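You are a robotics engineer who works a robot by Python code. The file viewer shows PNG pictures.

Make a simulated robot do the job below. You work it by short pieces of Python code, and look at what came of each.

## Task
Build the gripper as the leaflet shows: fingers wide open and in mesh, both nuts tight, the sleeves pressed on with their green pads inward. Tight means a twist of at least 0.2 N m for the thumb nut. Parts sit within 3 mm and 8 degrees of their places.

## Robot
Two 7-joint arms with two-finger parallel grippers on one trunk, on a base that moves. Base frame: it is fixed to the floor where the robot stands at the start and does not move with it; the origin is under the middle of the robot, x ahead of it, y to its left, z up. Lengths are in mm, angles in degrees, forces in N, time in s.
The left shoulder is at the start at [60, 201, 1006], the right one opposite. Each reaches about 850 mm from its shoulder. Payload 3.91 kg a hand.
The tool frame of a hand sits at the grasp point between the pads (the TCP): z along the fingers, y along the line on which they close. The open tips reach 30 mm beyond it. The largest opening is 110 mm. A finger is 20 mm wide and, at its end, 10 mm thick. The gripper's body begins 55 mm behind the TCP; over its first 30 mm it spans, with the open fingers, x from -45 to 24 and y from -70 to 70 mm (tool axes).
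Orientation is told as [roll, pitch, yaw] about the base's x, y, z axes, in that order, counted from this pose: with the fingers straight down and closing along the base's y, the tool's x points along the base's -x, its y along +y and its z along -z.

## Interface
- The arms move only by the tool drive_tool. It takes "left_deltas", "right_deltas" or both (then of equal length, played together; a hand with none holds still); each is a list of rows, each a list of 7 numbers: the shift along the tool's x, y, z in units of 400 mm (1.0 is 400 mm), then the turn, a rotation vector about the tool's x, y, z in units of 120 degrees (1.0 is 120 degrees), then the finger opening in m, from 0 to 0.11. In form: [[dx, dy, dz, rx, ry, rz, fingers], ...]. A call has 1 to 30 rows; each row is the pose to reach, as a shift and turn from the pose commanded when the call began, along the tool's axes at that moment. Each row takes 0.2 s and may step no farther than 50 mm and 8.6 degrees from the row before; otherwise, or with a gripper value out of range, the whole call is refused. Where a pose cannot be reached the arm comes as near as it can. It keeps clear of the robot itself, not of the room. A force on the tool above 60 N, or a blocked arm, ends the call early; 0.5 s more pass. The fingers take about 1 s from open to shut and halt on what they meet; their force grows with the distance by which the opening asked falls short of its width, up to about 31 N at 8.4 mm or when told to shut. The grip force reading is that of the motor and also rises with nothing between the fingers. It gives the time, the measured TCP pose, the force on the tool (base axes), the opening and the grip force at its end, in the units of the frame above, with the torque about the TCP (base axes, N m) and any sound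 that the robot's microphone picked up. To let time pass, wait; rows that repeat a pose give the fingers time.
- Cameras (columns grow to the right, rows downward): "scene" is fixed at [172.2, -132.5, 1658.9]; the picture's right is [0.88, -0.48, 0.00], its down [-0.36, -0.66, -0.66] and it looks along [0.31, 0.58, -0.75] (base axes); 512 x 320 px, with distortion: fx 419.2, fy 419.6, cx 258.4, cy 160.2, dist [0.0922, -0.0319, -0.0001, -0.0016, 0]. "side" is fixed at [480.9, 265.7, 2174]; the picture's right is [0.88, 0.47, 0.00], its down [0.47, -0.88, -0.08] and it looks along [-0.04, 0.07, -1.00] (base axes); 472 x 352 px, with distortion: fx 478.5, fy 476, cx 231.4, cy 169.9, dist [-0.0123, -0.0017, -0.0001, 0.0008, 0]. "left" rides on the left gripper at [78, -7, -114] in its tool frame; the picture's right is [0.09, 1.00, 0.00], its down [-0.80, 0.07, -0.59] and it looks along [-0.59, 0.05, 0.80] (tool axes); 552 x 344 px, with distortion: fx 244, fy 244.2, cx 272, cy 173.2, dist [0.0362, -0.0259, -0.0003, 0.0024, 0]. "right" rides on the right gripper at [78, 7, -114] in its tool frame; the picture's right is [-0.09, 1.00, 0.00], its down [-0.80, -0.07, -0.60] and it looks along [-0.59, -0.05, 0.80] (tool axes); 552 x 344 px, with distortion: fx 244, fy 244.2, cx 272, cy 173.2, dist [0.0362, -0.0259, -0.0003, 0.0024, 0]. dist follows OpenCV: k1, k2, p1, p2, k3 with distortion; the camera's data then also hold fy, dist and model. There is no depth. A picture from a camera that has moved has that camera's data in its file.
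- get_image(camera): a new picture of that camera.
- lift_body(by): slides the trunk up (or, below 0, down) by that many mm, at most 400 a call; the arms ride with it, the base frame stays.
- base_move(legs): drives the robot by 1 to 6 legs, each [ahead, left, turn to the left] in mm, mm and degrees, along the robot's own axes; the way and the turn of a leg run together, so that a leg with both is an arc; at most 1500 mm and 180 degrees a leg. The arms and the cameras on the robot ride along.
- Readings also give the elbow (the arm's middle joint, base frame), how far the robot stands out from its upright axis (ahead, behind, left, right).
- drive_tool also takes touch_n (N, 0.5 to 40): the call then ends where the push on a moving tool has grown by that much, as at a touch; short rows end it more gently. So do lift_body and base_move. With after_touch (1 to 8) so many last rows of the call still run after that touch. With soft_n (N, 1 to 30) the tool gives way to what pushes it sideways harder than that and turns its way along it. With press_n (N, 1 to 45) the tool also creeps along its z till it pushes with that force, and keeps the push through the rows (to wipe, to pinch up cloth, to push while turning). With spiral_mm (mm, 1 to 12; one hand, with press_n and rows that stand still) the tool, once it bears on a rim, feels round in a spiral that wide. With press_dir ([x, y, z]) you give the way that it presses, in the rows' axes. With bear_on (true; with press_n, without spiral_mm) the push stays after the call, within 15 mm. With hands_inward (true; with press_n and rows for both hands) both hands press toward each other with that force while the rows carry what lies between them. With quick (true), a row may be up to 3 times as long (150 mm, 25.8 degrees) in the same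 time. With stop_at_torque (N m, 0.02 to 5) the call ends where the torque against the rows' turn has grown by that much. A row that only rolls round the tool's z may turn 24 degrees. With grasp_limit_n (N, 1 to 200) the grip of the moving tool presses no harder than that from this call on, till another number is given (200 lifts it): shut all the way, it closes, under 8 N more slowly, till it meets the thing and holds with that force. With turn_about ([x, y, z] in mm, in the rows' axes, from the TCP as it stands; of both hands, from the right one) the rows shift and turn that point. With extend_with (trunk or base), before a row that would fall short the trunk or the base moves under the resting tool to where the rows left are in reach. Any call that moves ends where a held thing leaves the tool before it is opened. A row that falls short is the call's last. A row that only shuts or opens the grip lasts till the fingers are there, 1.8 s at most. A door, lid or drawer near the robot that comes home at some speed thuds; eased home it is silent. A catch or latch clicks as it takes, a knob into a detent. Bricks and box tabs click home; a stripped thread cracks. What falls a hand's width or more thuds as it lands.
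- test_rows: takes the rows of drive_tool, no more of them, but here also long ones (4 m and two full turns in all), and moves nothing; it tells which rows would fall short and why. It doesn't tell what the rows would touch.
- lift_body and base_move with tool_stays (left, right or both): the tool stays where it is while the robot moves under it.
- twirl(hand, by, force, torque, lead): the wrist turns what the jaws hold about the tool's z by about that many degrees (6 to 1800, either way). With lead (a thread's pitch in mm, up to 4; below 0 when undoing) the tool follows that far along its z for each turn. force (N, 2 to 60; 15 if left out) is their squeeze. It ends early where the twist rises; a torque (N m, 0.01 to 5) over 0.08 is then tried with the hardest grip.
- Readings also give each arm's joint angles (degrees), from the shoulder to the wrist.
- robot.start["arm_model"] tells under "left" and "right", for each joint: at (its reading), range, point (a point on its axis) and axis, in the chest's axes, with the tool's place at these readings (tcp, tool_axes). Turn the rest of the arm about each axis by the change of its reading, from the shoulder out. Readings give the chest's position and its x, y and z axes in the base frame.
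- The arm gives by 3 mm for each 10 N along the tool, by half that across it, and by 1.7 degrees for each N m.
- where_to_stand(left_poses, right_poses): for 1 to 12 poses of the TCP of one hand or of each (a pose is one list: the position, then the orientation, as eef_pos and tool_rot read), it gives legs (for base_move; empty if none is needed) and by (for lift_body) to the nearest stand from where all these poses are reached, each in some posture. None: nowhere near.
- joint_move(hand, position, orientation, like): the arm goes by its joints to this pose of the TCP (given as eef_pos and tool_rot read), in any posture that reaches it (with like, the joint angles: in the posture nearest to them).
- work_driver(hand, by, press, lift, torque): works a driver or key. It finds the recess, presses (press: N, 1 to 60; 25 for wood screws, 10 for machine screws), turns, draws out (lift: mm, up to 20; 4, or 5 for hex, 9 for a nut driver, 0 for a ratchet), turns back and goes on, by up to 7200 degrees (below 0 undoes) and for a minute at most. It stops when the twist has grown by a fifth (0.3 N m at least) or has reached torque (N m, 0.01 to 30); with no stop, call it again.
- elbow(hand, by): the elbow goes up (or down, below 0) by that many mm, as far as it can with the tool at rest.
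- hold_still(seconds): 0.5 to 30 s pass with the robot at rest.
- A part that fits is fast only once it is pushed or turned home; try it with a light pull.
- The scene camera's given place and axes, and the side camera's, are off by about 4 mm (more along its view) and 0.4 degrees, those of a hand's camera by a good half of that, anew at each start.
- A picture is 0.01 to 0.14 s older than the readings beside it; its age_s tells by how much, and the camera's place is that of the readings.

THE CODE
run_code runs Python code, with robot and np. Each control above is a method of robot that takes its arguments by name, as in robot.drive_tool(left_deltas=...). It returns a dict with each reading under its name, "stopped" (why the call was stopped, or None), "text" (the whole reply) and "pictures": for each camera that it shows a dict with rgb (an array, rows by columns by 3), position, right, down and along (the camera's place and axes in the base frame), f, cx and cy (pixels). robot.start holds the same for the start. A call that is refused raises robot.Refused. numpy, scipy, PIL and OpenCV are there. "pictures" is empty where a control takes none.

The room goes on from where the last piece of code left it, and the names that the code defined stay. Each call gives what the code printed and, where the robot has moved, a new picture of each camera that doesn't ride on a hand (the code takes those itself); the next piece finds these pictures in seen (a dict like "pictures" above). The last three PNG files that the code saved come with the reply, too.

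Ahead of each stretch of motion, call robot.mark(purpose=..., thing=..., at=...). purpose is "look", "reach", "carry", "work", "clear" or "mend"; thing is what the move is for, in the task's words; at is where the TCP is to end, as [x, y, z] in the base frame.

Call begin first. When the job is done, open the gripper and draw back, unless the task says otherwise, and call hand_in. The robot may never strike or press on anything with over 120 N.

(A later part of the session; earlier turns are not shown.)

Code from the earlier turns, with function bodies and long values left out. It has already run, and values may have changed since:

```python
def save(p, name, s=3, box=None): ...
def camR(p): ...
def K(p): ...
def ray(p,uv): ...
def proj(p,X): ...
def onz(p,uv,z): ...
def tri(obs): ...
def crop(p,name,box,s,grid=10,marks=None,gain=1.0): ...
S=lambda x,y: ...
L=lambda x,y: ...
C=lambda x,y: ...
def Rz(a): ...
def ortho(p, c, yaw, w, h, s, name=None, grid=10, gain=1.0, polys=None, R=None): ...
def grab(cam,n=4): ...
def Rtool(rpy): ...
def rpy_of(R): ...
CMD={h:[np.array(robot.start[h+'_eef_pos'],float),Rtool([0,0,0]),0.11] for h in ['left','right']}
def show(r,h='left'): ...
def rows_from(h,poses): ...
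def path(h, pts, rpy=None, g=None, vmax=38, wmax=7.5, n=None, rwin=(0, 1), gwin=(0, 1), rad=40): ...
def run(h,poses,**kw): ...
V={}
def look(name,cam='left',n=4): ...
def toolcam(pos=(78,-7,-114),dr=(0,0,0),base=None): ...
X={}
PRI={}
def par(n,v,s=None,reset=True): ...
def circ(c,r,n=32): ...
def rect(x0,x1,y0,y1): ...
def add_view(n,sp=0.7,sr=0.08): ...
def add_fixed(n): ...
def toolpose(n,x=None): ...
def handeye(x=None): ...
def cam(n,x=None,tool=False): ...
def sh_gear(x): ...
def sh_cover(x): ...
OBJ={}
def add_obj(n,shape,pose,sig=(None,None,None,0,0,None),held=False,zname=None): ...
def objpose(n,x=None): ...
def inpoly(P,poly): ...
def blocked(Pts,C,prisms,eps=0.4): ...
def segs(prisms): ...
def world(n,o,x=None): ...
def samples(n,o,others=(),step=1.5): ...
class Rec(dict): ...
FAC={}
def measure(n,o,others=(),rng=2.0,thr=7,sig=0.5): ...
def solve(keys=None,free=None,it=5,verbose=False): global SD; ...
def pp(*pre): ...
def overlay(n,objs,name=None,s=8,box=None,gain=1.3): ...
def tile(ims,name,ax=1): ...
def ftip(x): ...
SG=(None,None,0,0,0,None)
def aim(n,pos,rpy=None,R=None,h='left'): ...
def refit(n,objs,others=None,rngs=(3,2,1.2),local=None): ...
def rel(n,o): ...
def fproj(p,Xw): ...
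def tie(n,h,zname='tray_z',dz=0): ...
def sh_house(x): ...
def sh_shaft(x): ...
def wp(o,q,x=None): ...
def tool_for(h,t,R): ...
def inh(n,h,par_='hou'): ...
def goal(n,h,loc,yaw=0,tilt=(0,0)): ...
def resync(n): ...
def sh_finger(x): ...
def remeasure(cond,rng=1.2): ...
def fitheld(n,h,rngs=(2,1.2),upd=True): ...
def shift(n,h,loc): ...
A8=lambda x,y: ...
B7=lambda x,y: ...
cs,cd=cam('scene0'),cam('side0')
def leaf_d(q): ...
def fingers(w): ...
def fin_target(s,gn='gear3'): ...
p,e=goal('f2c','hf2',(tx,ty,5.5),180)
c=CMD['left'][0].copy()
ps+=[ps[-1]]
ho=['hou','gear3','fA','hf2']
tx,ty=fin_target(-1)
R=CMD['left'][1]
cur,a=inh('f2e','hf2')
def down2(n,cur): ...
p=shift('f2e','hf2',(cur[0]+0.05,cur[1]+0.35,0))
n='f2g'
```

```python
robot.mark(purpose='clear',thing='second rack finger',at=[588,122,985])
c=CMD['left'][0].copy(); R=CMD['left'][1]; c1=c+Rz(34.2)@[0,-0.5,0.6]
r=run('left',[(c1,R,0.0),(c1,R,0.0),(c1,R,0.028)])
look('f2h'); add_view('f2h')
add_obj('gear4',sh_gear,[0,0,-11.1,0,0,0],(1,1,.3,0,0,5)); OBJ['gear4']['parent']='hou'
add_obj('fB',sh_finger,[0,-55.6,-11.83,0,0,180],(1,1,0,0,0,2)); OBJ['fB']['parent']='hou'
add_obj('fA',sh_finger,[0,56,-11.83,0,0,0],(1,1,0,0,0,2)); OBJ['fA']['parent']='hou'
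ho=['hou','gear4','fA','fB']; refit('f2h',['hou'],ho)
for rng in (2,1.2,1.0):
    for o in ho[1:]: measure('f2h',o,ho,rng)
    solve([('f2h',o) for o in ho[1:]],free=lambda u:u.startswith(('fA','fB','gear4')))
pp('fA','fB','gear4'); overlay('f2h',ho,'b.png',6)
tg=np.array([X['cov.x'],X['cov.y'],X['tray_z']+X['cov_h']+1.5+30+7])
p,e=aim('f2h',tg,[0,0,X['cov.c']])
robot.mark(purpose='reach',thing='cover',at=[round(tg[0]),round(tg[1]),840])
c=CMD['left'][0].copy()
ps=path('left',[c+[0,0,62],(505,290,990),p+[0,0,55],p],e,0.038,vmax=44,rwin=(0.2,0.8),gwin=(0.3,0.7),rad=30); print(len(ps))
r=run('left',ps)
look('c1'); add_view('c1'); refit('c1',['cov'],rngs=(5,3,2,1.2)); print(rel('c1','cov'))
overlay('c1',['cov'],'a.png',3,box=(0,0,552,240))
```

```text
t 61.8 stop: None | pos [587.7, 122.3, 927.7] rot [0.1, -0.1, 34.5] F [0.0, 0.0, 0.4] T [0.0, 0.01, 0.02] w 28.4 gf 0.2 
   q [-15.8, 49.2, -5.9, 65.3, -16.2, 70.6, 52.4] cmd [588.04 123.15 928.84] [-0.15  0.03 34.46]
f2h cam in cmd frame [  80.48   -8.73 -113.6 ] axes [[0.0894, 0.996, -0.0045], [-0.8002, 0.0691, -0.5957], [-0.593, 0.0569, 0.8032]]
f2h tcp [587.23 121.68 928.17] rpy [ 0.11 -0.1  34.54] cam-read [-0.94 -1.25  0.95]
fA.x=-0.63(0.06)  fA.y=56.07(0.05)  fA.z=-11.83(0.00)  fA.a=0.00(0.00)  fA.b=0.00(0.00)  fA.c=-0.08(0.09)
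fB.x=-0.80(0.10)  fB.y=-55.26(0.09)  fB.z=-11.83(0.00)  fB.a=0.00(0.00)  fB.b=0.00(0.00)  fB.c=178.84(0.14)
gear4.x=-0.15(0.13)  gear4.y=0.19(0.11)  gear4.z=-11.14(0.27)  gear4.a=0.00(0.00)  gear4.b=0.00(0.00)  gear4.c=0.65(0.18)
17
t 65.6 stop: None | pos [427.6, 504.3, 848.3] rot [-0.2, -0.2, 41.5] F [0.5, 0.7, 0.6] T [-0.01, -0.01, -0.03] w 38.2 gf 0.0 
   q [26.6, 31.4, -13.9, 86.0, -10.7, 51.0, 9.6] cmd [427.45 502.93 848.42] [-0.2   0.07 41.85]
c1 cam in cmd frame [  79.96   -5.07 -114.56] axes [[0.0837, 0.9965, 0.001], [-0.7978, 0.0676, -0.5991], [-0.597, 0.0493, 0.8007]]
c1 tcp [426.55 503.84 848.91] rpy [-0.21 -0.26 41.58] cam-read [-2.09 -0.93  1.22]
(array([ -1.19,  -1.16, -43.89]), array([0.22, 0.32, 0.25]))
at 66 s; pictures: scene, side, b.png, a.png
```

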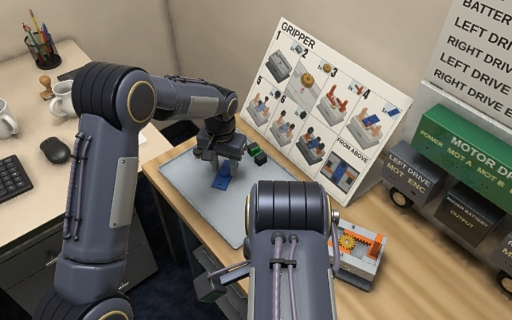

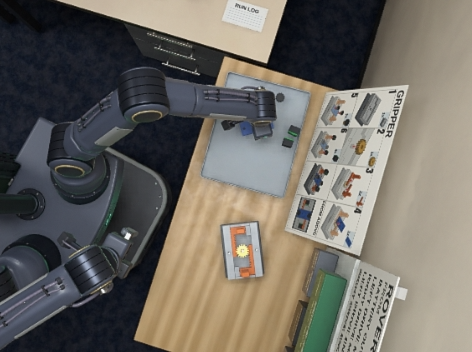

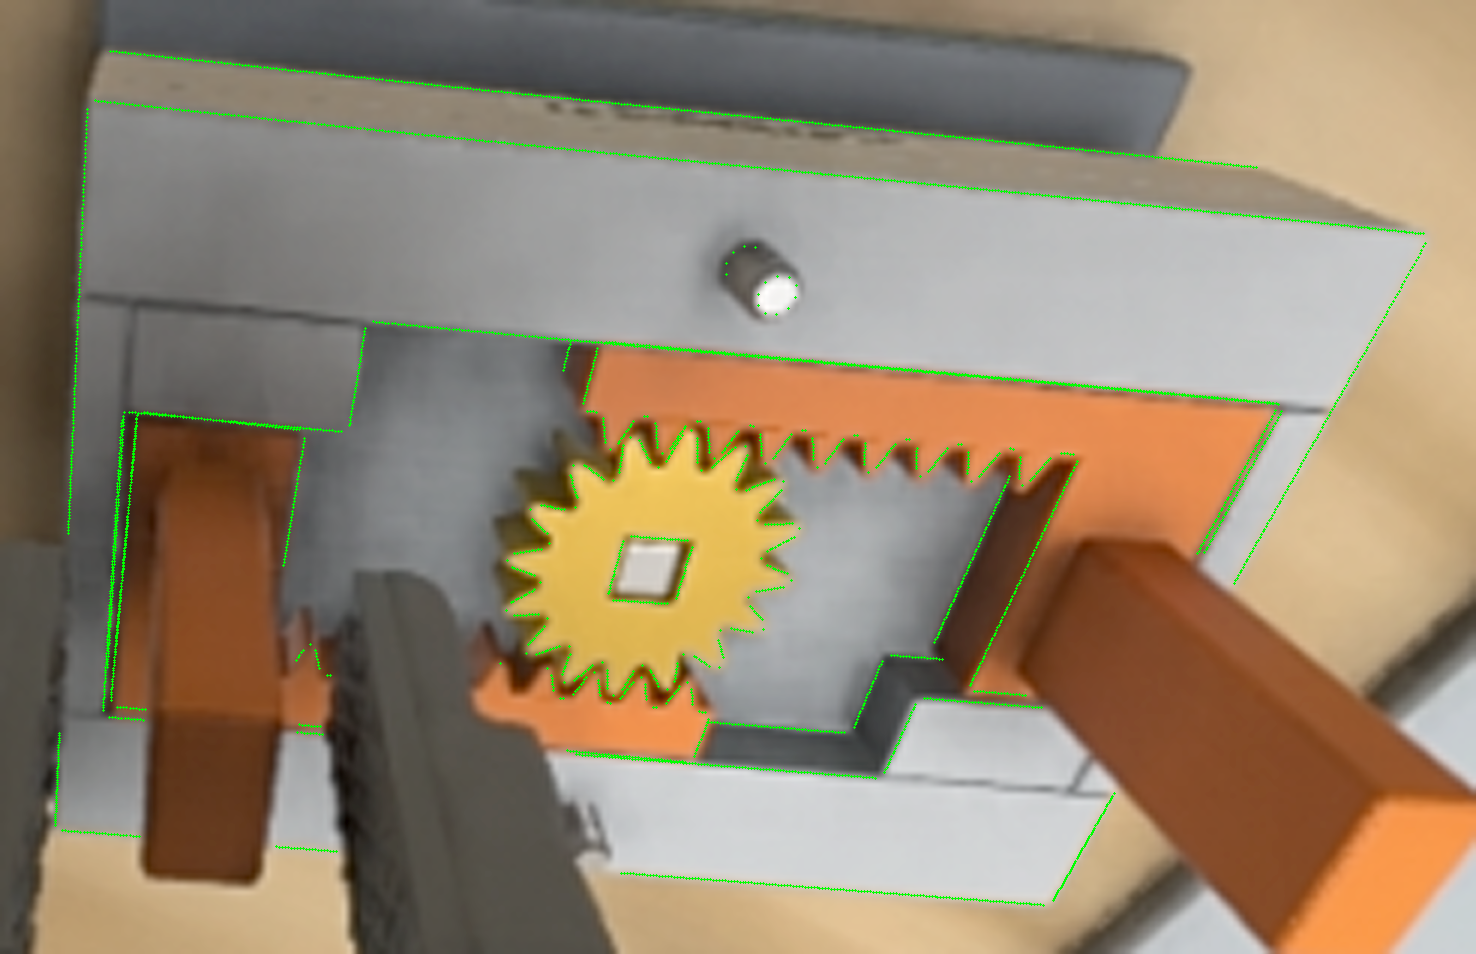

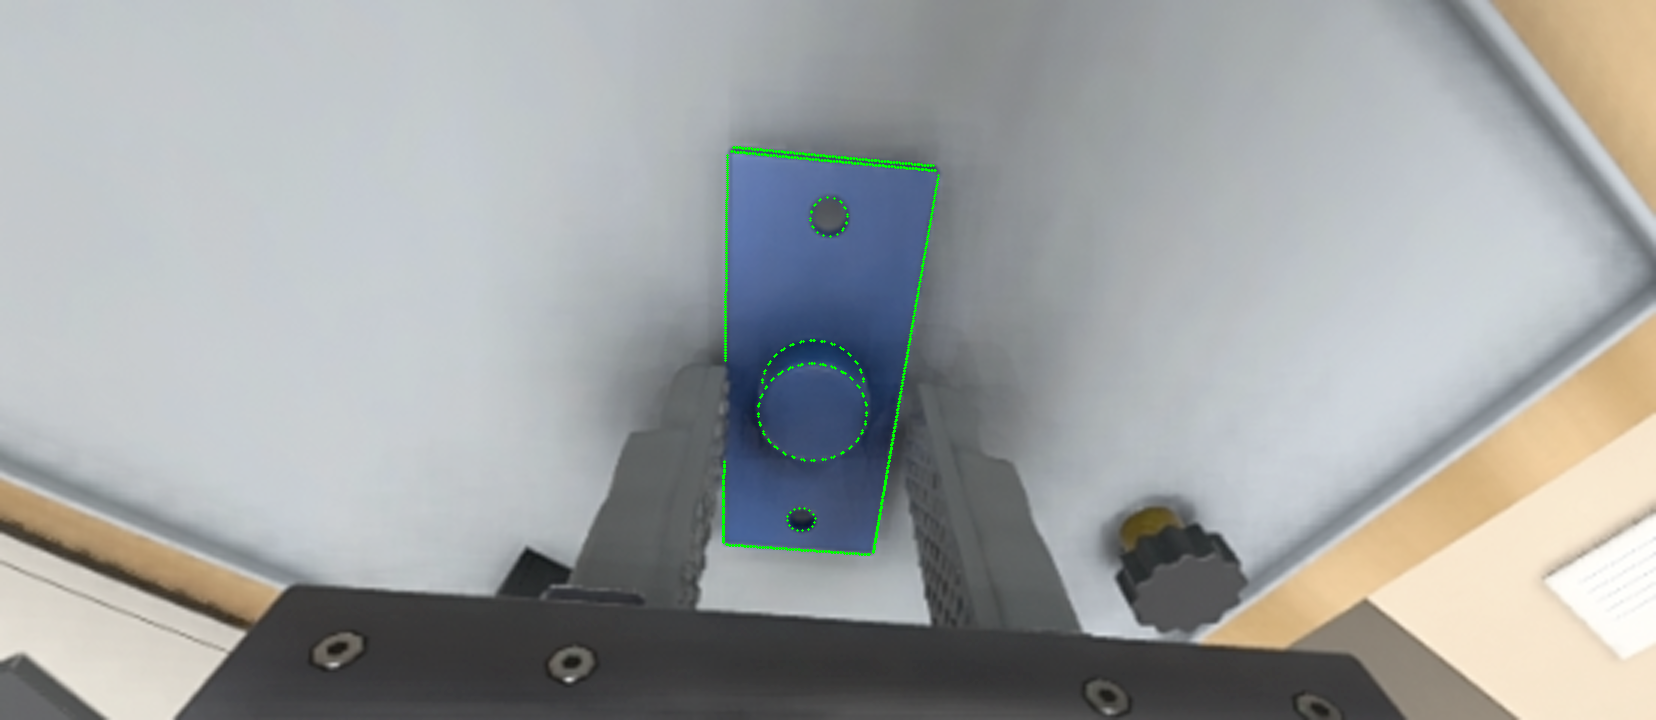

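```python
for o in ['fA','fB']: FAC.pop(('f2h',o))
solve()
tg=np.array([X['cov.x'],X['cov.y'],X['tray_z']+X['cov_h']+2+30]); p,e=aim('c1',tg,[0,0,X['cov.c']])
print(p-CMD['left'][0],e)
p[:2]=CMD['left'][0][:2]+0.6*(p-CMD['left'][0])[:2]
ps=path('left',[p],e,n=3); ps+=[(ps[-1][0],ps[-1][1],0.010)]
r=run('left',ps)
look('c2'); add_view('c2'); d,a=rel('c2','cov'); print(d,a)
add_obj('hcov',sh_cover,[0,0,d[2],0,0,0],(3,3,2,1,1,3),held=True)
fitheld('c2','hcov',(3,2,1.2)); pp('hcov','cov'); overlay('c2',['hcov'],'a.png',7)
```

```text
[ 0.13 -1.65 -7.69] [ 0.01  0.38 42.09]
t 67.3 stop: None | pos [427.1, 500.7, 841.4] rot [0.2, 0.3, 42.0] F [0.4, 0.3, 0.4] T [0.0, -0.01, -0.04] w 22.1 gf 30.8 
   q [26.4, 32.4, -14.2, 86.0, -10.8, 50.7, 10.4] cmd [427.52 501.94 840.73] [ 0.01  0.38 42.09]
c2 cam in cmd frame [  79.53   -7.46 -115.95] axes [[0.0873, 0.9962, -0.0051], [-0.7996, 0.067, -0.5968], [-0.5942, 0.0561, 0.8024]]
c2 tcp [426.85 501.01 842.2 ] rpy [ 0.26  0.24 42.05] cam-read [-0.5   0.62  1.6 ]
[  0.86   0.03 -37.35] [-0.26 -0.24 -0.18]
held residual 0.10777522736457139
hcov.x=0.02(0.08)  hcov.y=0.01(0.07)  hcov.z=-36.58(0.22)  hcov.a=-0.22(0.49)  hcov.b=0.14(0.19)  hcov.c=0.00(0.11)
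cov_l=46.95(0.00)  cov_w=19.94(0.00)  cov_h=4.16(0.00)  cov_hr=3.71(0.00)  cov_kr=11.67(0.00)  cov_kh=11.81(0.00)  cov.x=427.24(0.00)  cov.y=501.63(0.00)  cov.z=0.00(0.00)  cov.a=0.00(0.00)  cov.b=0.00(0.00)  cov.c=41.87(0.00)
at 67 s; pictures: scene, side, a.png
```

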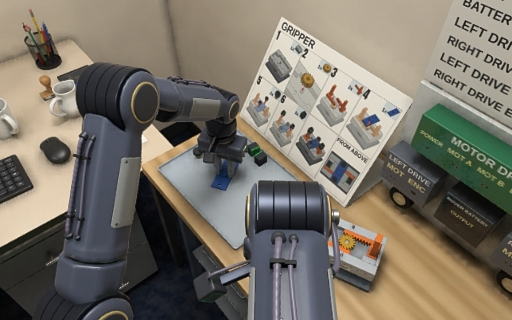

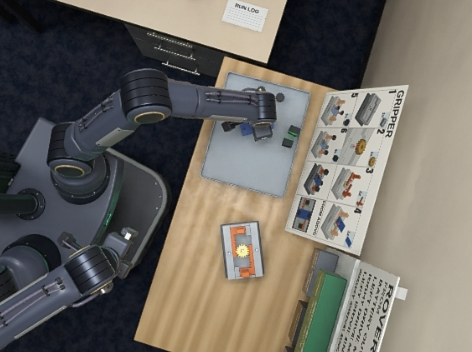

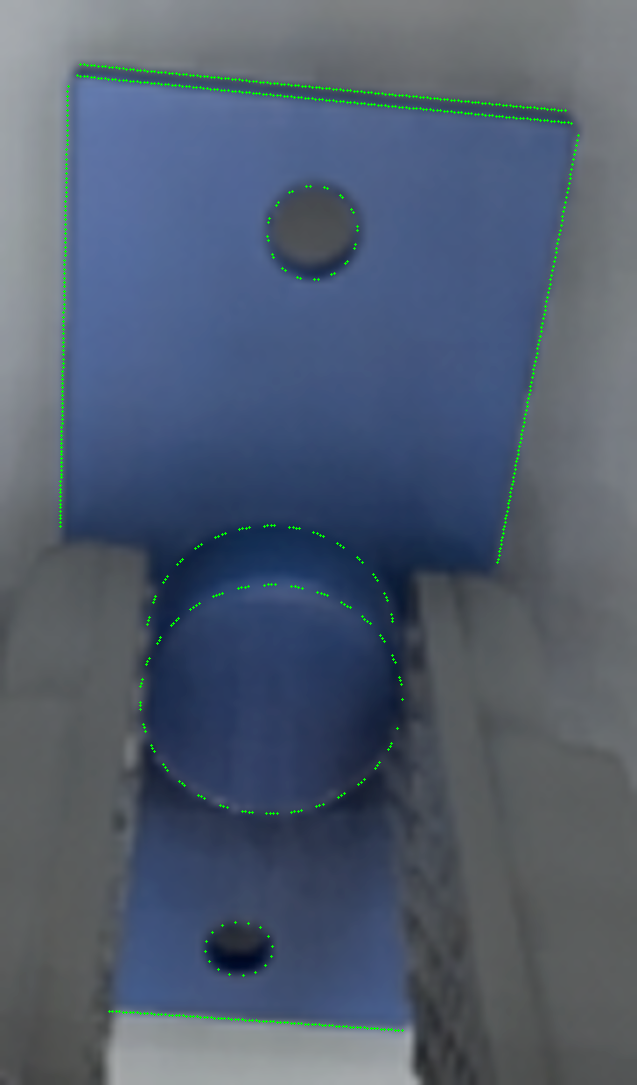

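```python
pp('stud')
p,e=goal('c2','hcov',(0,0,18.5),0); print(p,e)
robot.mark(purpose='carry',thing='cover',at=[557,169,907])
c=CMD['left'][0].copy()
ps=path('left',[c+[0,0,60],(500,310,990),[p[0],p[1],990],p],e,vmax=42,rwin=(0.15,0.75),rad=35); ps+=[ps[-1]]; print(len(ps))
r=run('left',ps)
look('c3'); add_view('c3'); ho=['hou','fA','fB','hcov']; refit('c3',['hou'],ho,rngs=(4,3,2,1.2)); fitheld('c3','hcov'); solve()
pp('hcov','stud'); print(inh('c3','hcov'))
overlay('c3',ho,'a.png',4.5)
```

```text
stud_x=37.02(0.00)  stud_r=2.08(0.00)  stud_h=11.56(0.00)
[557.16 169.39 924.19] [-0.03  0.01 34.26]
17
t 70.8 stop: None | pos [557.2, 169.2, 922.4] rot [0.3, 0.1, 34.1] F [1.0, -0.2, -0.4] T [0.03, 0.01, 0.0] w 22.1 gf 30.8 
   q [-12.6, 42.3, -7.0, 76.0, -16.8, 65.7, 48.9] cmd [557.16 169.39 924.19] [-0.03  0.01 34.26]
c3 cam in cmd frame [  78.71   -8.02 -111.4 ] axes [[0.0861, 0.9963, -0.0038], [-0.8026, 0.0671, -0.5927], [-0.5903, 0.0541, 0.8054]]
c3 tcp [557.02 168.77 921.96] rpy [ 0.24  0.09 34.15] cam-read [-0.37 -0.86 -0.89]
held residual 0.1500060644734119
hcov.x=0.12(0.29)  hcov.y=-0.00(0.11)  hcov.z=-36.91(0.70)  hcov.a=-0.10(0.38)  hcov.b=-0.05(0.16)  hcov.c=-0.02(0.10)
stud_x=37.02(0.05)  stud_r=2.08(0.02)  stud_h=11.56(0.07)
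(array([ 0.67, -0.58, 14.83]), array([ 0.19,  0.07, -0.16]))
at 71 s; pictures: scene, side, a.png
```

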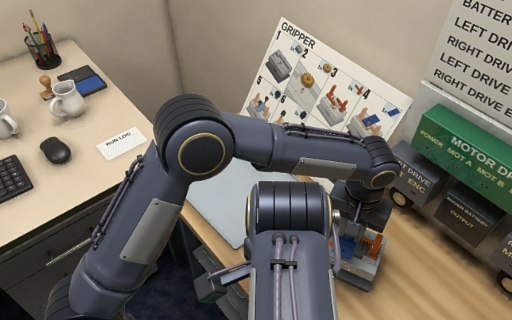

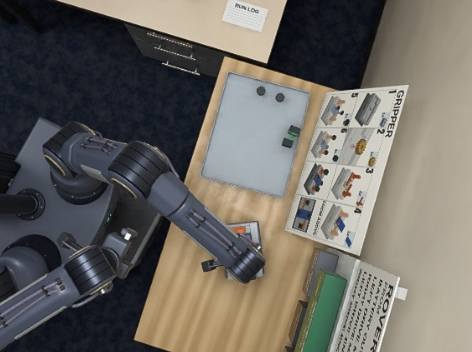

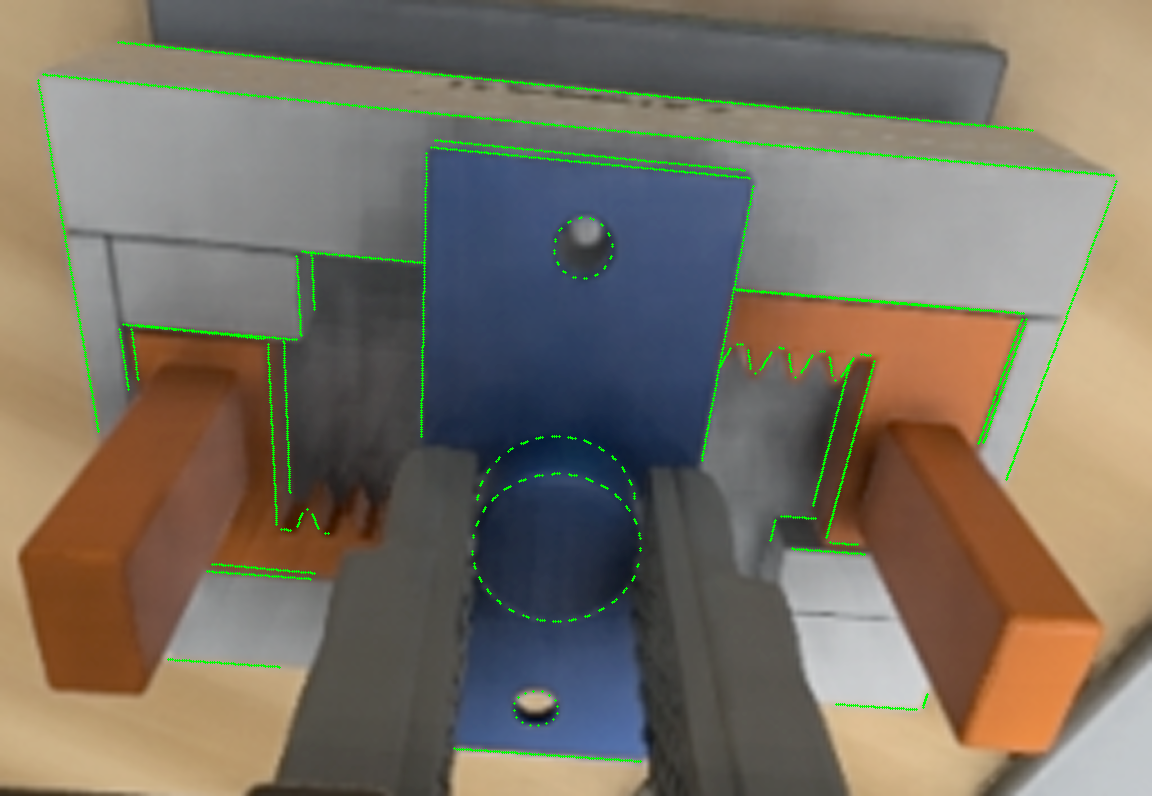

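```python
cur,_=inh('c3','hcov'); R=CMD['left'][1]; g=CMD['left'][2]
p=shift('c3','hcov',(cur[0]*0.2,cur[1]*0.6,0))
r=run('left',[(p+[0,0,d],R,g) for d in (14,13,11.5,9.5,6,3,1,0,-1,-2,-3)],touch_n=4)
n='c4'; look(n); add_view(n); refit(n,['hou'],ho,rngs=(4,3,2,1.2)); print(inh(n,'hcov')); overlay(n,ho,'a.png',4.5)
```

```text
t 73.8 stop: stopped in row 11 (left hand): the force on the tool changed by as much as was asked; the commanded pose now lies on the row's line, as far along as the tool got | pos [557.2, 168.5, 909.0] rot [0.3, 0.1, 34.1] F [1.3, 0.5, 0.6] T [0.01, -0.03, 0.0] w 22.1 gf 30.8 
   q [-12.3, 43.0, -7.2, 77.4, -17.0, 63.4, 49.1] cmd [557.2 168.5 909. ] [ 0.3  0.1 34.1]
c4 cam in cmd frame [  79.9    -6.19 -113.39] axes [[0.0875, 0.9962, 0.0014], [-0.8013, 0.0712, -0.594], [-0.5918, 0.0508, 0.8045]]
c4 tcp [556.25 168.27 908.72] rpy [ 0.26  0.08 34.11] cam-read [-1.9  -0.45 -0.55]
(array([-0.7 ,  0.01,  0.89]), array([ 0.17,  0.11, -0.2 ]))
at 74 s; pictures: scene, side, a.png
```

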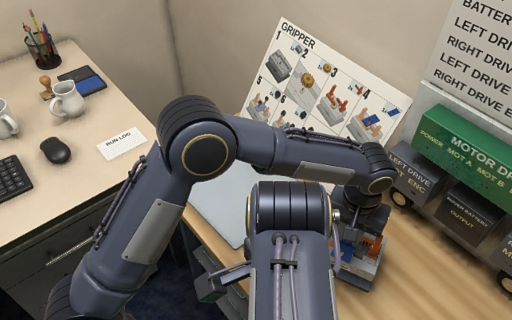

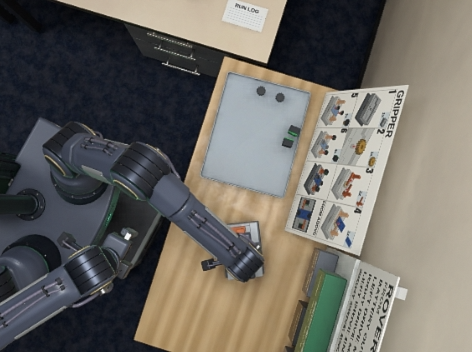

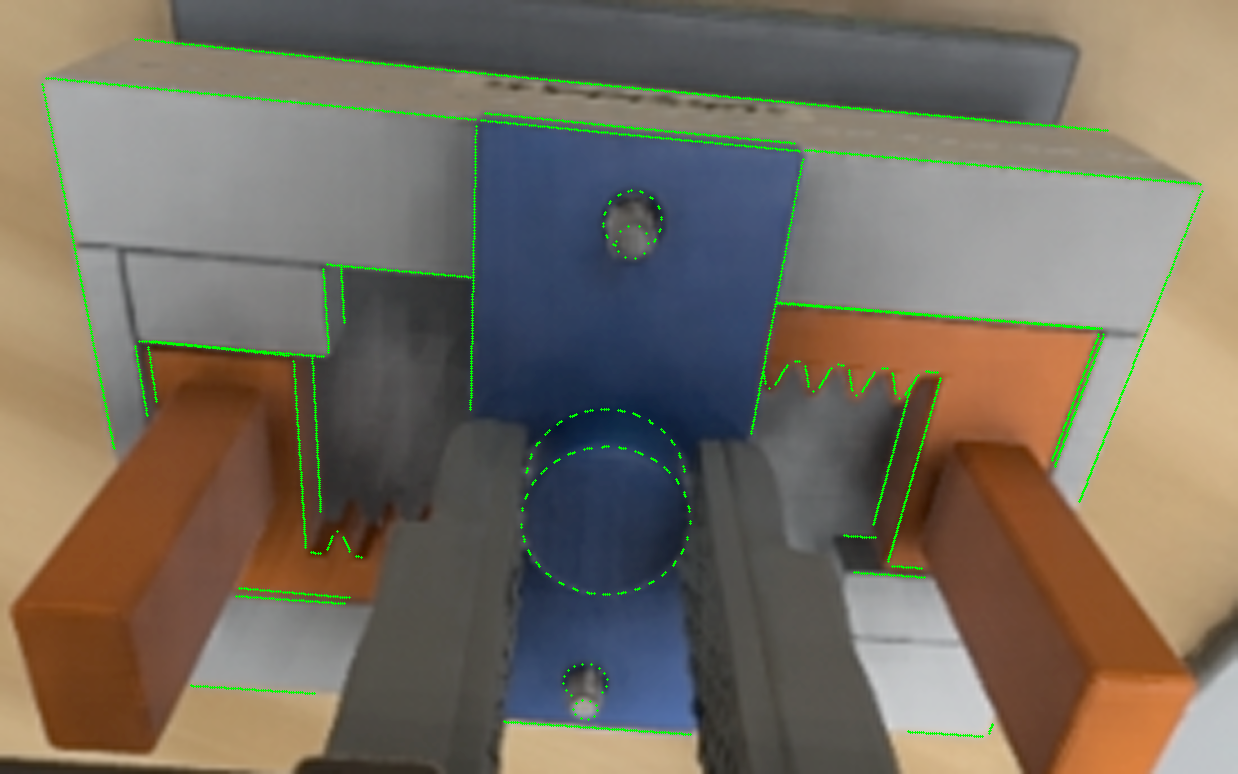

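```python
t1=tri([(cam('g1'),L(643,418)),(cam('start'),L(990,269)),(cam('g4'),L(1302,572))]); print(t1)
t2=tri([(cam('c1'),(1187/3,597/3)),(cam('side0'),S(570,223)),(cam('g4'),L(1207,613))]); print(t2)
ims=[ortho(cam(n),t1[0],0,50,50,9,None,10,gain=1.8) for n in ['g1','start','g4']]
tile(ims,'a.png')
ims=[ortho(cam(n),t2[0],0,50,50,9,None,10,gain=1.8) for n in ['c1','c2','g4']]
tile(ims,'b.png')
tile([crop(V['c1'],None,(360,158,425,218),10,gain=1.8),crop(V['g1'],None,(232,135,282,195),10,gain=1.8)],'c.png')
```

```text
(array([392.56, 595.01, 825.04]), [array([ 0.3, -1.3]), array([-0.3,  0.3]), array([0. , 0.7])])
(array([430.02, 614.01, 811.88]), [array([-38.8,  19.2]), array([-4.3, -5.2]), array([ 8.8, -6.7])])
at 74 s; pictures: a.png, b.png, c.png
```

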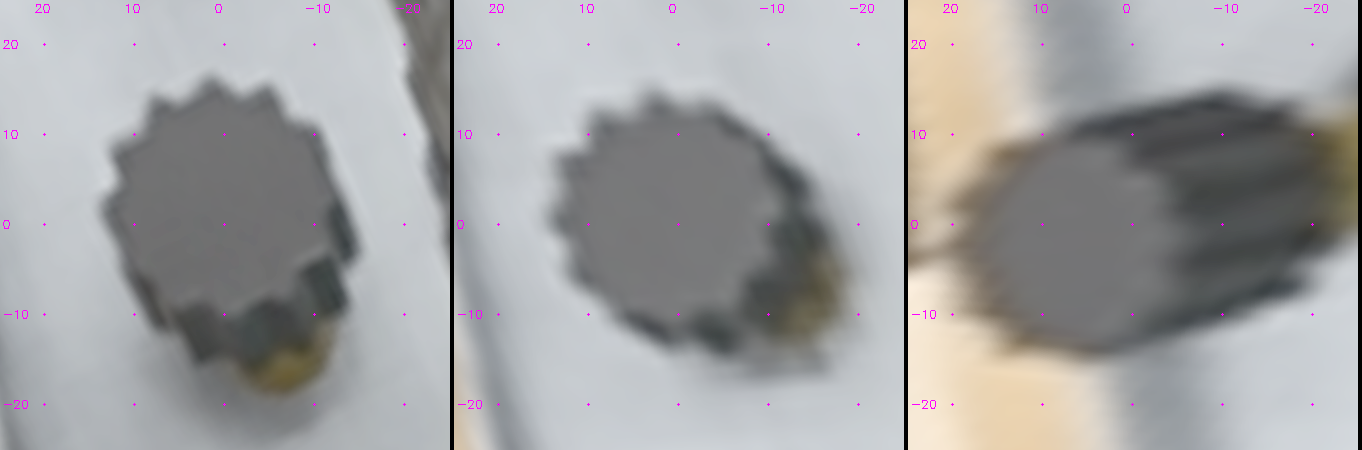

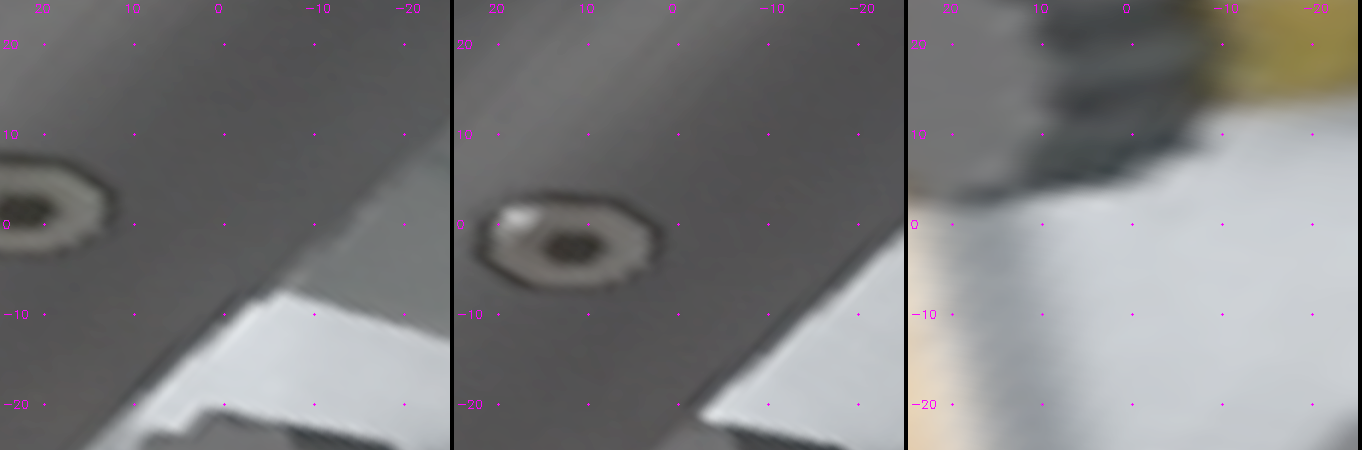

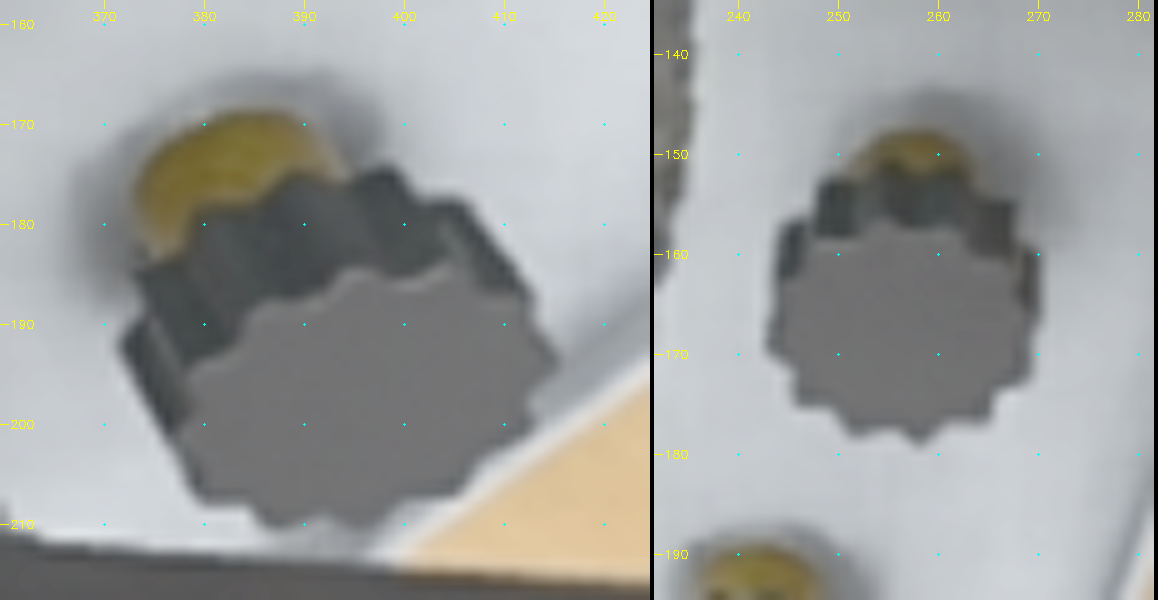

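```python
def sh_nut(x):
    a=np.arange(24)*np.pi/12; r=np.where(np.arange(24)%2==0,x['nut_ro'],x['nut_ri'])
    return [(np.c_[r*np.cos(a),r*np.sin(a)],x['nut_h0'],x['nut_H'],'tbo'),(circ((0,0),x['nut_rn'],20),0,x['nut_h0'],'bo')]
for k,v,s in [('nut_ro',12.7,1),('nut_ri',10.6,1),('nut_h0',12,3),('nut_H',23,3),('nut_rn',6,1)]: par(k,v,s)
t1=tri([(cam('g1'),(256.3,167.3)),(cam('start'),L(990,269)),(cam('g4'),L(1302,572)),(cam('c1'),(396,198))]); print(t1)
t2=tri([(cam('side0'),S(570,223)),(cam('g4'),L(1207,613))]); print(t2)
zt=t1[0][2]; par('nut_H',zt-X['tray_z'],3); par('nut_h0',zt-X['tray_z']-11,3)
c2=onz(cam('side0'),S(570,223),zt); print(c2)
add_obj('n1',sh_nut,[t1[0][0],t1[0][1],0,0,0,0],SG,zname='tray_z'); add_obj('n2',sh_nut,[c2[0],c2[1],0,0,0,0],SG,zname='tray_z')
def bestyaw(o,views,rng=1.5,cands=np.arange(0,30,5.)):
    res=[]; X0=dict(X)
    for c in cands:
        X.update(X0); X[o+'.c']=c
        for rg in (2,1.2):
            for n in views: measure(n,o,[o],rg,thr=4)
            solve([(n,o) for n in views],free=lambda u:u.startswith(o+'.'),it=3)
        res.append((sum((abs(FAC[(n,o)](X))<0.4).sum() for n in views),dict(X)))
    print([r[0] for r in res]); X.update(max(res,key=lambda r:r[0])[1]); PRI[o+'.c']=(X[o+'.c'],None)
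v1=['g1','start','c1','g4','g2']; v2=['g1','start','g4']
bestyaw('n1',v1)
for rg in (2,1.5,1.2):
    for n in v1: measure(n,'n1',['n1'],rg,thr=4)
    solve([(n,'n1') for n in v1],free=lambda u:u.startswith(('n1.','nut_')))
bestyaw('n2',v2)
pp('nut','n1','n2')
tile([overlay(n,['n1'],None,9,gain=1.8) for n in v1[:4]],'a.png'); tile([overlay(n,['n2'],None,9,gain=1.8) for n in v2],'b.png')
```

```text
(array([392.36, 594.79, 826.59]), [array([ 0.7, -1. ]), array([-0. ,  0.5]), array([0.9, 1.3]), array([-2. , -2.5])])
(array([448.48, 603.43, 823.39]), [array([0.1, 0. ]), array([ 0.1, -0. ])])
[448.38 602.6  826.59]
[np.int64(29), np.int64(35), np.int64(34), np.int64(31), np.int64(31), np.int64(38)]
[np.int64(17), np.int64(15), np.int64(15), np.int64(11), np.int64(16), np.int64(12)]
nut_ro=13.51(0.00)  nut_ri=11.46(0.00)  nut_h0=11.98(0.00)  nut_H=23.90(0.00)  nut_rn=7.74(0.00)
n1.x=392.20(0.00)  n1.y=593.99(0.00)  n1.z=0.00(0.00)  n1.a=0.00(0.00)  n1.b=0.00(0.00)  n1.c=19.83(0.00)
n2.x=449.47(0.26)  n2.y=603.00(0.33)  n2.z=0.00(0.00)  n2.a=0.00(0.00)  n2.b=0.00(0.00)  n2.c=6.82(2.44)
Traceback (most recent call last):
  File "code38", line 27, in <module>
    tile([overlay(n,['n1'],None,9,gain=1.8) for n in v1[:4]],'a.png'); tile([overlay(n,['n2'],None,9,gain=1.8) for n in v2],'b.png')
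                                                                             ~~~~~~~^^^^^^^^^^^^^^^^^^^^^^^^^^
  File "code8", line 168, in overlay
    if box is None: box=(max(0,int(U[:,0].min())-8),max(0,int(U[:,1].min())-8),min(W,int(U[:,0].max())+9),min(H,int(U[:,1].max())+9))
                                   ~~~~~~~~~~^^
ValueError: zero-size array to reduction operation minimum which has no identity
at 74 s; pictures: a.png
```

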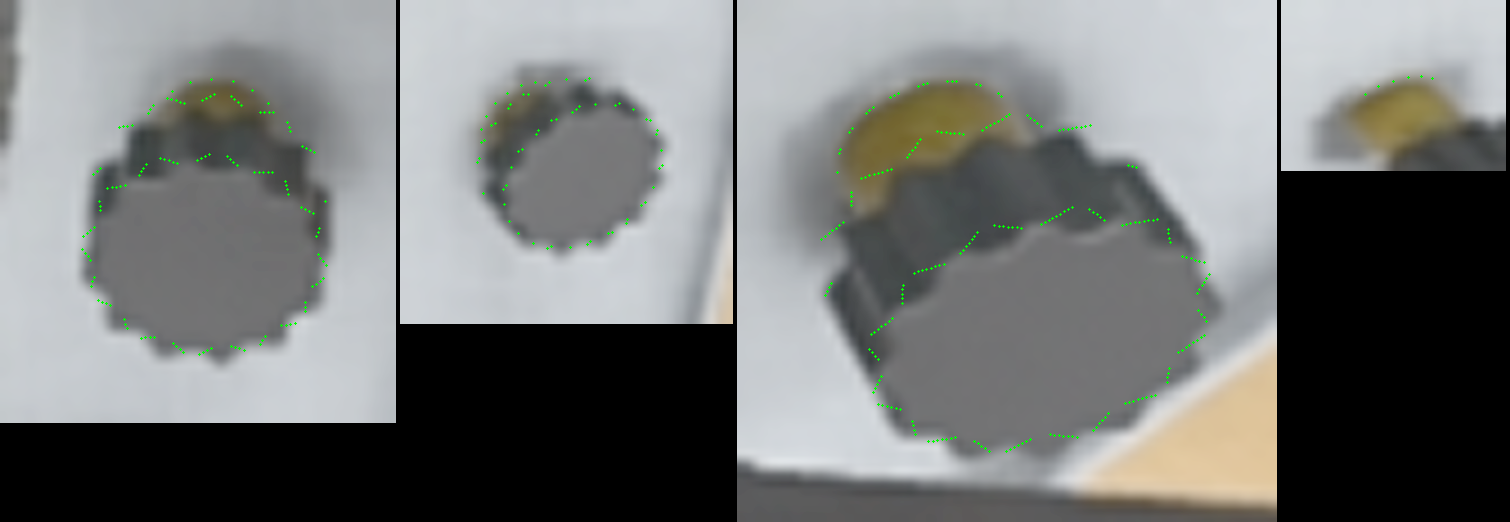

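```python
for k,v,s in [('nut_ro',12.9,1),('nut_ri',10.6,1),('nut_h0',16,3),('nut_H',26,3),('nut_rn',7,1)]: par(k,v,s)
c=onz(cam('g1'),(256.3,167.8),X['tray_z']+26); print(c, onz(cam('c1'),(396,197.5),X['tray_z']+26),onz(cam('start'),L(990,269),X['tray_z']+26))
add_obj('n1',sh_nut,[c[0],c[1],0,0,0,1],SG,zname='tray_z')
for k in list(FAC):
    if k[1] in('n1','n2'): FAC.pop(k)
v1=['g1','start','c1','g2','c2']
for rg in (3,2.5,2,1.5,1.2,1.2):
    for n in v1[:3]: measure(n,'n1',['n1'],rg,thr=4)
    solve([(n,'n1') for n in v1[:3]],free=lambda u:u.startswith(('n1.','nut_')))
pp('nut','n1')
tile([overlay(n,['n1'],None,9,gain=1.8) for n in v1[:3]],'a.png')
c=onz(cam('side0'),S(570,223),X['tray_z']+X['nut_H']); print(c,onz(cam('g4'),L(1207,613),X['tray_z']+X['nut_H']))
X['n2.x'],X['n2.y']=c[:2]
```

```text
[391.51 593.85 830.8 ] [391.64 592.84 830.8 ] [390.1  592.14 830.8 ]
nut_ro=13.79(0.30)  nut_ri=11.33(0.25)  nut_h0=14.26(0.24)  nut_H=25.24(0.18)  nut_rn=7.68(0.18)
n1.x=392.22(0.09)  n1.y=593.92(0.17)  n1.z=0.00(0.00)  n1.a=0.00(0.00)  n1.b=0.00(0.00)  n1.c=4.85(0.41)
[448.46 601.73 830.04] [450.23 591.1  830.04]
at 74 s; pictures: a.png
```

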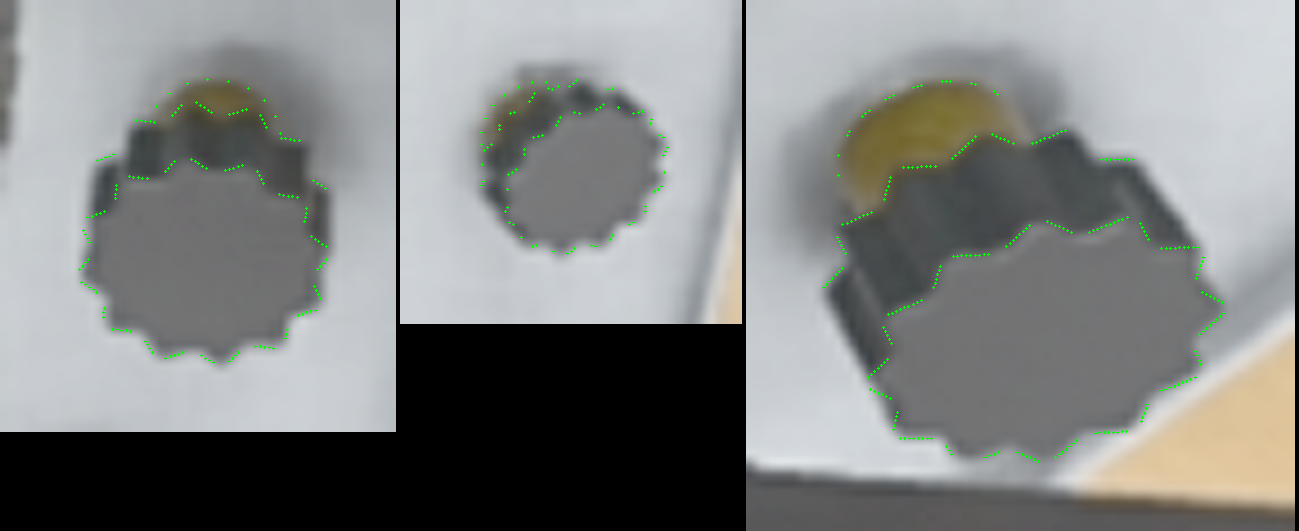

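```python
for nm,a,b in [('green FL',C(1268,343),(318,273)),('green BL',C(1316,312),(345,279)),('sign BL',C(1268,241),(361,262)),('drive FL',C(1163,447),(320,251))]:
    print(nm,tri([(cs,a),(cd,b)]))
for k in list(FAC):
    if k[1]=='n1': FAC.pop(k)
resync('c4')
robot.mark(purpose='clear',thing='cover',at=[557,169,975])
c=CMD['left'][0].copy(); R=CMD['left'][1]
r=run('left',[(c+[0,0,-0.5],R,0.038)])
look('c5'); add_view('c5'); refit('c5',['hou'],ho)
add_obj('cov2',sh_cover,[0,0,0,0,0,0],(1,1,1,0,0,2)); OBJ['cov2']['parent']='hou'; ho=['hou','fA','fB','cov2']
for rng in (2,1.2):
    measure('c5','cov2',ho,rng); solve([('c5','cov2')],free=lambda u:u.startswith('cov2'))
pp('cov2')
tg=np.array([X['n1.x'],X['n1.y'],X['tray_z']+45.5+16])
robot.mark(purpose='reach',thing='thumb nut',at=[392,594,850])
c=CMD['left'][0].copy(); ps=path('left',[c+[0,0,75],(505,300,985),tg+[0,0,45],tg],[0,0,19.9],0.038,vmax=46,rwin=(0.2,0.8),rad=30); print(len(ps))
r=run('left',ps)
look('n1a'); add_view('n1a'); save(V['n1a'],'a.png',2.5); print(rel('n1a','n1'))
overlay('n1a',['n1'],'b.png',14,gain=1.6)
```

```text
green FL (array([ 710.54,  220.38, 1123.9 ]), [array([-1.1, -0.1]), array([0.2, 0.9])])
green BL (array([ 771.28,  236.44, 1110.01]), [array([-0.7, -0.1]), array([0.2, 0.6])])
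sign BL (array([ 777.6 ,  288.36, 1127.88]), [array([1.5, 0.1]), array([-0.4, -1.2])])
drive FL (array([718.99, 267.83, 978.52]), [array([1. , 0.1]), array([-0.3, -0.8])])
t 74.5 stop: None | pos [555.6, 168.2, 906.5] rot [0.3, 0.1, 34.1] F [0.0, 0.0, -0.3] T [-0.02, 0.01, -0.05] w 38.1 gf 0.1 
   q [-12.3, 43.1, -7.2, 77.5, -17.0, 63.3, 49.1] cmd [555.98 168.15 907.82] [ 0.26  0.16 34.05]
c5 cam in cmd frame [  79.35   -7.69 -114.19] axes [[0.0878, 0.9961, 0.0014], [-0.801, 0.0714, -0.5943], [-0.5921, 0.051, 0.8042]]
c5 tcp [555.5  167.51 907.29] rpy [ 0.25  0.1  34.09] cam-read [-0.2  -1.39  1.59]
cov2.x=-0.61(0.06)  cov2.y=-0.03(0.04)  cov2.z=0.55(0.13)  cov2.a=0.00(0.00)  cov2.b=0.00(0.00)  cov2.c=-0.31(0.07)
17
t 78.4 stop: None | pos [390.1, 595.8, 864.6] rot [-0.4, -0.3, 19.9] F [0.7, 0.1, 0.2] T [0.0, 0.01, -0.02] w 38.1 gf 0.1 
   q [38.5, 32.4, -13.0, 75.1, -6.7, 58.1, -26.0] cmd [392.22 593.92 866.3 ] [ 0.   0.  19.9]
n1a cam in cmd frame [  81.28   -5.59 -112.3 ] axes [[0.0869, 0.9962, 0.0096], [-0.7981, 0.0754, -0.5978], [-0.5963, 0.0443, 0.8016]]
n1a tcp [389.89 594.6  864.81] rpy [-0.46 -0.33 19.9 ] cam-read [-0.42 -2.41  0.43]
(array([  1.62,  -0.95, -60.04]), array([  0.36,   0.44, -15.04]))
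at 78 s; pictures: scene, side, a.png, b.png
```

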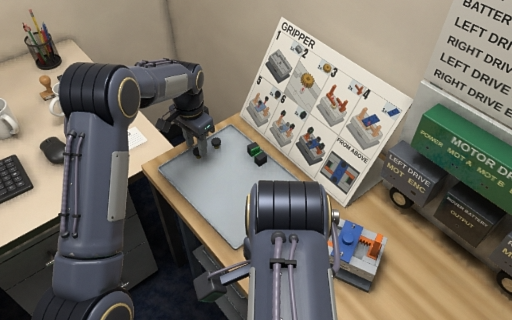

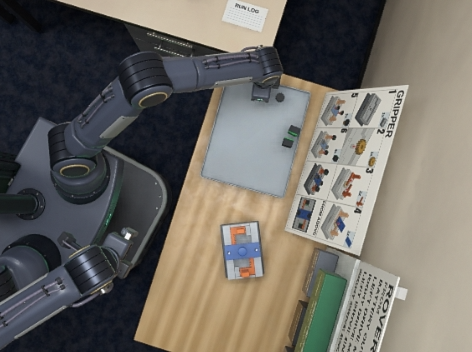

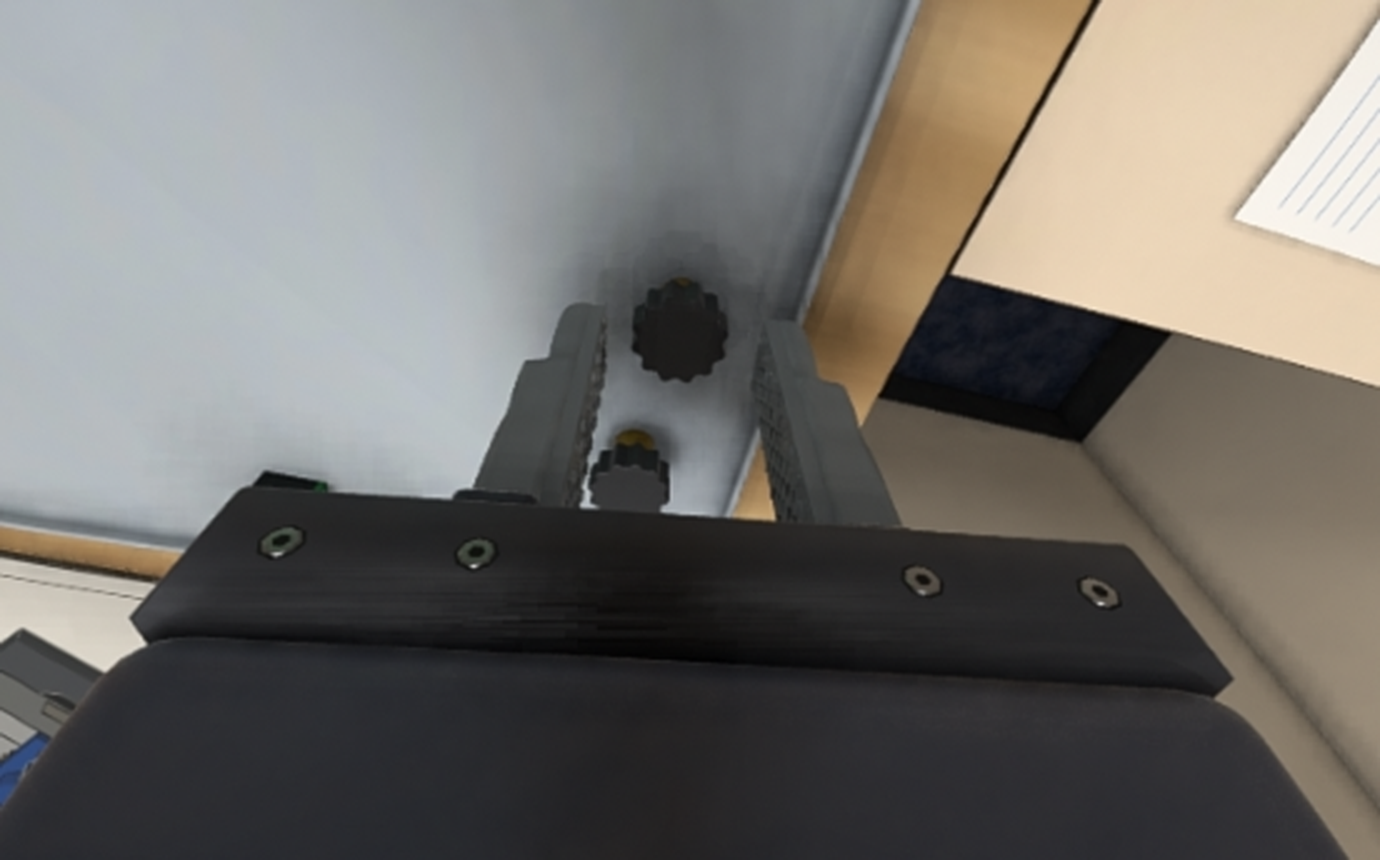

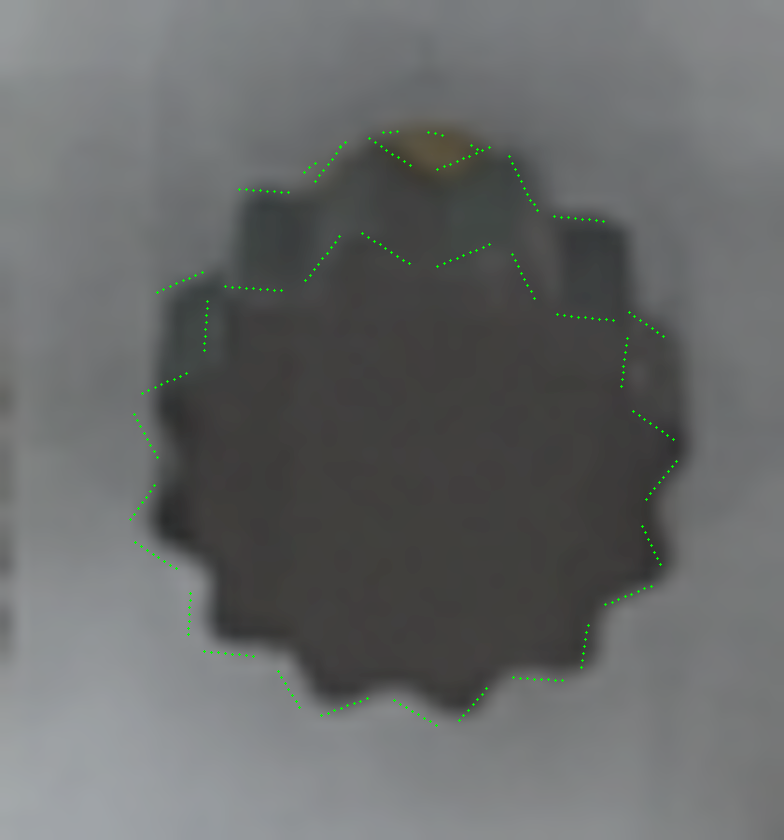

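```python
for k,v,s in [('nut_ro',13.2,1),('nut_ri',10.9,1),('nut_h0',15,3),('nut_H',25.5,3),('nut_rn',7,1)]: par(k,v,s)
v1=['g1','start','c1','n1a']
for rg in (2.5,2,1.5,1.2,1.2):
    for n in v1: measure(n,'n1',['n1'],rg,thr=3)
    solve([(n,'n1') for n in v1],free=lambda u:u.startswith(('n1.','nut_','n1a.')))
c=onz(cam('n1a'),(252,194.3),X['tray_z']+X['nut_H']); print(c); X['n2.x'],X['n2.y']=c[:2]
bestyaw('n2',['n1a','g1'])
pp('nut','n1','n2'); print(rel('n1a','n1'))
tile([overlay(n,['n1'],None,9,gain=1.8) for n in ['g1','c1','n1a']],'a.png'); tile([overlay(n,['n2'],None,12,gain=1.8) for n in ['n1a','g1']],'b.png')
```

```text
[446.09 602.   829.97]
[np.int64(14), np.int64(15), np.int64(18), np.int64(16), np.int64(24), np.int64(7)]
nut_ro=13.78(0.00)  nut_ri=11.32(0.00)  nut_h0=14.22(0.00)  nut_H=25.18(0.00)  nut_rn=7.73(0.00)
n1.x=392.23(0.00)  n1.y=593.98(0.00)  n1.z=0.00(0.00)  n1.a=0.00(0.00)  n1.b=0.00(0.00)  n1.c=4.92(0.00)  n1a.x=0.42(0.00)  n1a.y=-0.60(0.00)  n1a.z=0.30(0.00)  n1a.a=-0.01(0.00)  n1a.b=-0.00(0.00)  n1a.c=-0.00(0.00)
n2.x=445.58(0.23)  n2.y=601.64(0.24)  n2.z=0.00(0.00)  n2.a=0.00(0.00)  n2.b=0.00(0.00)  n2.c=16.96(1.46)
(array([  1.45,  -0.18, -60.33]), array([  0.37,   0.44, -14.97]))
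at 78 s; pictures: a.png, b.png
```

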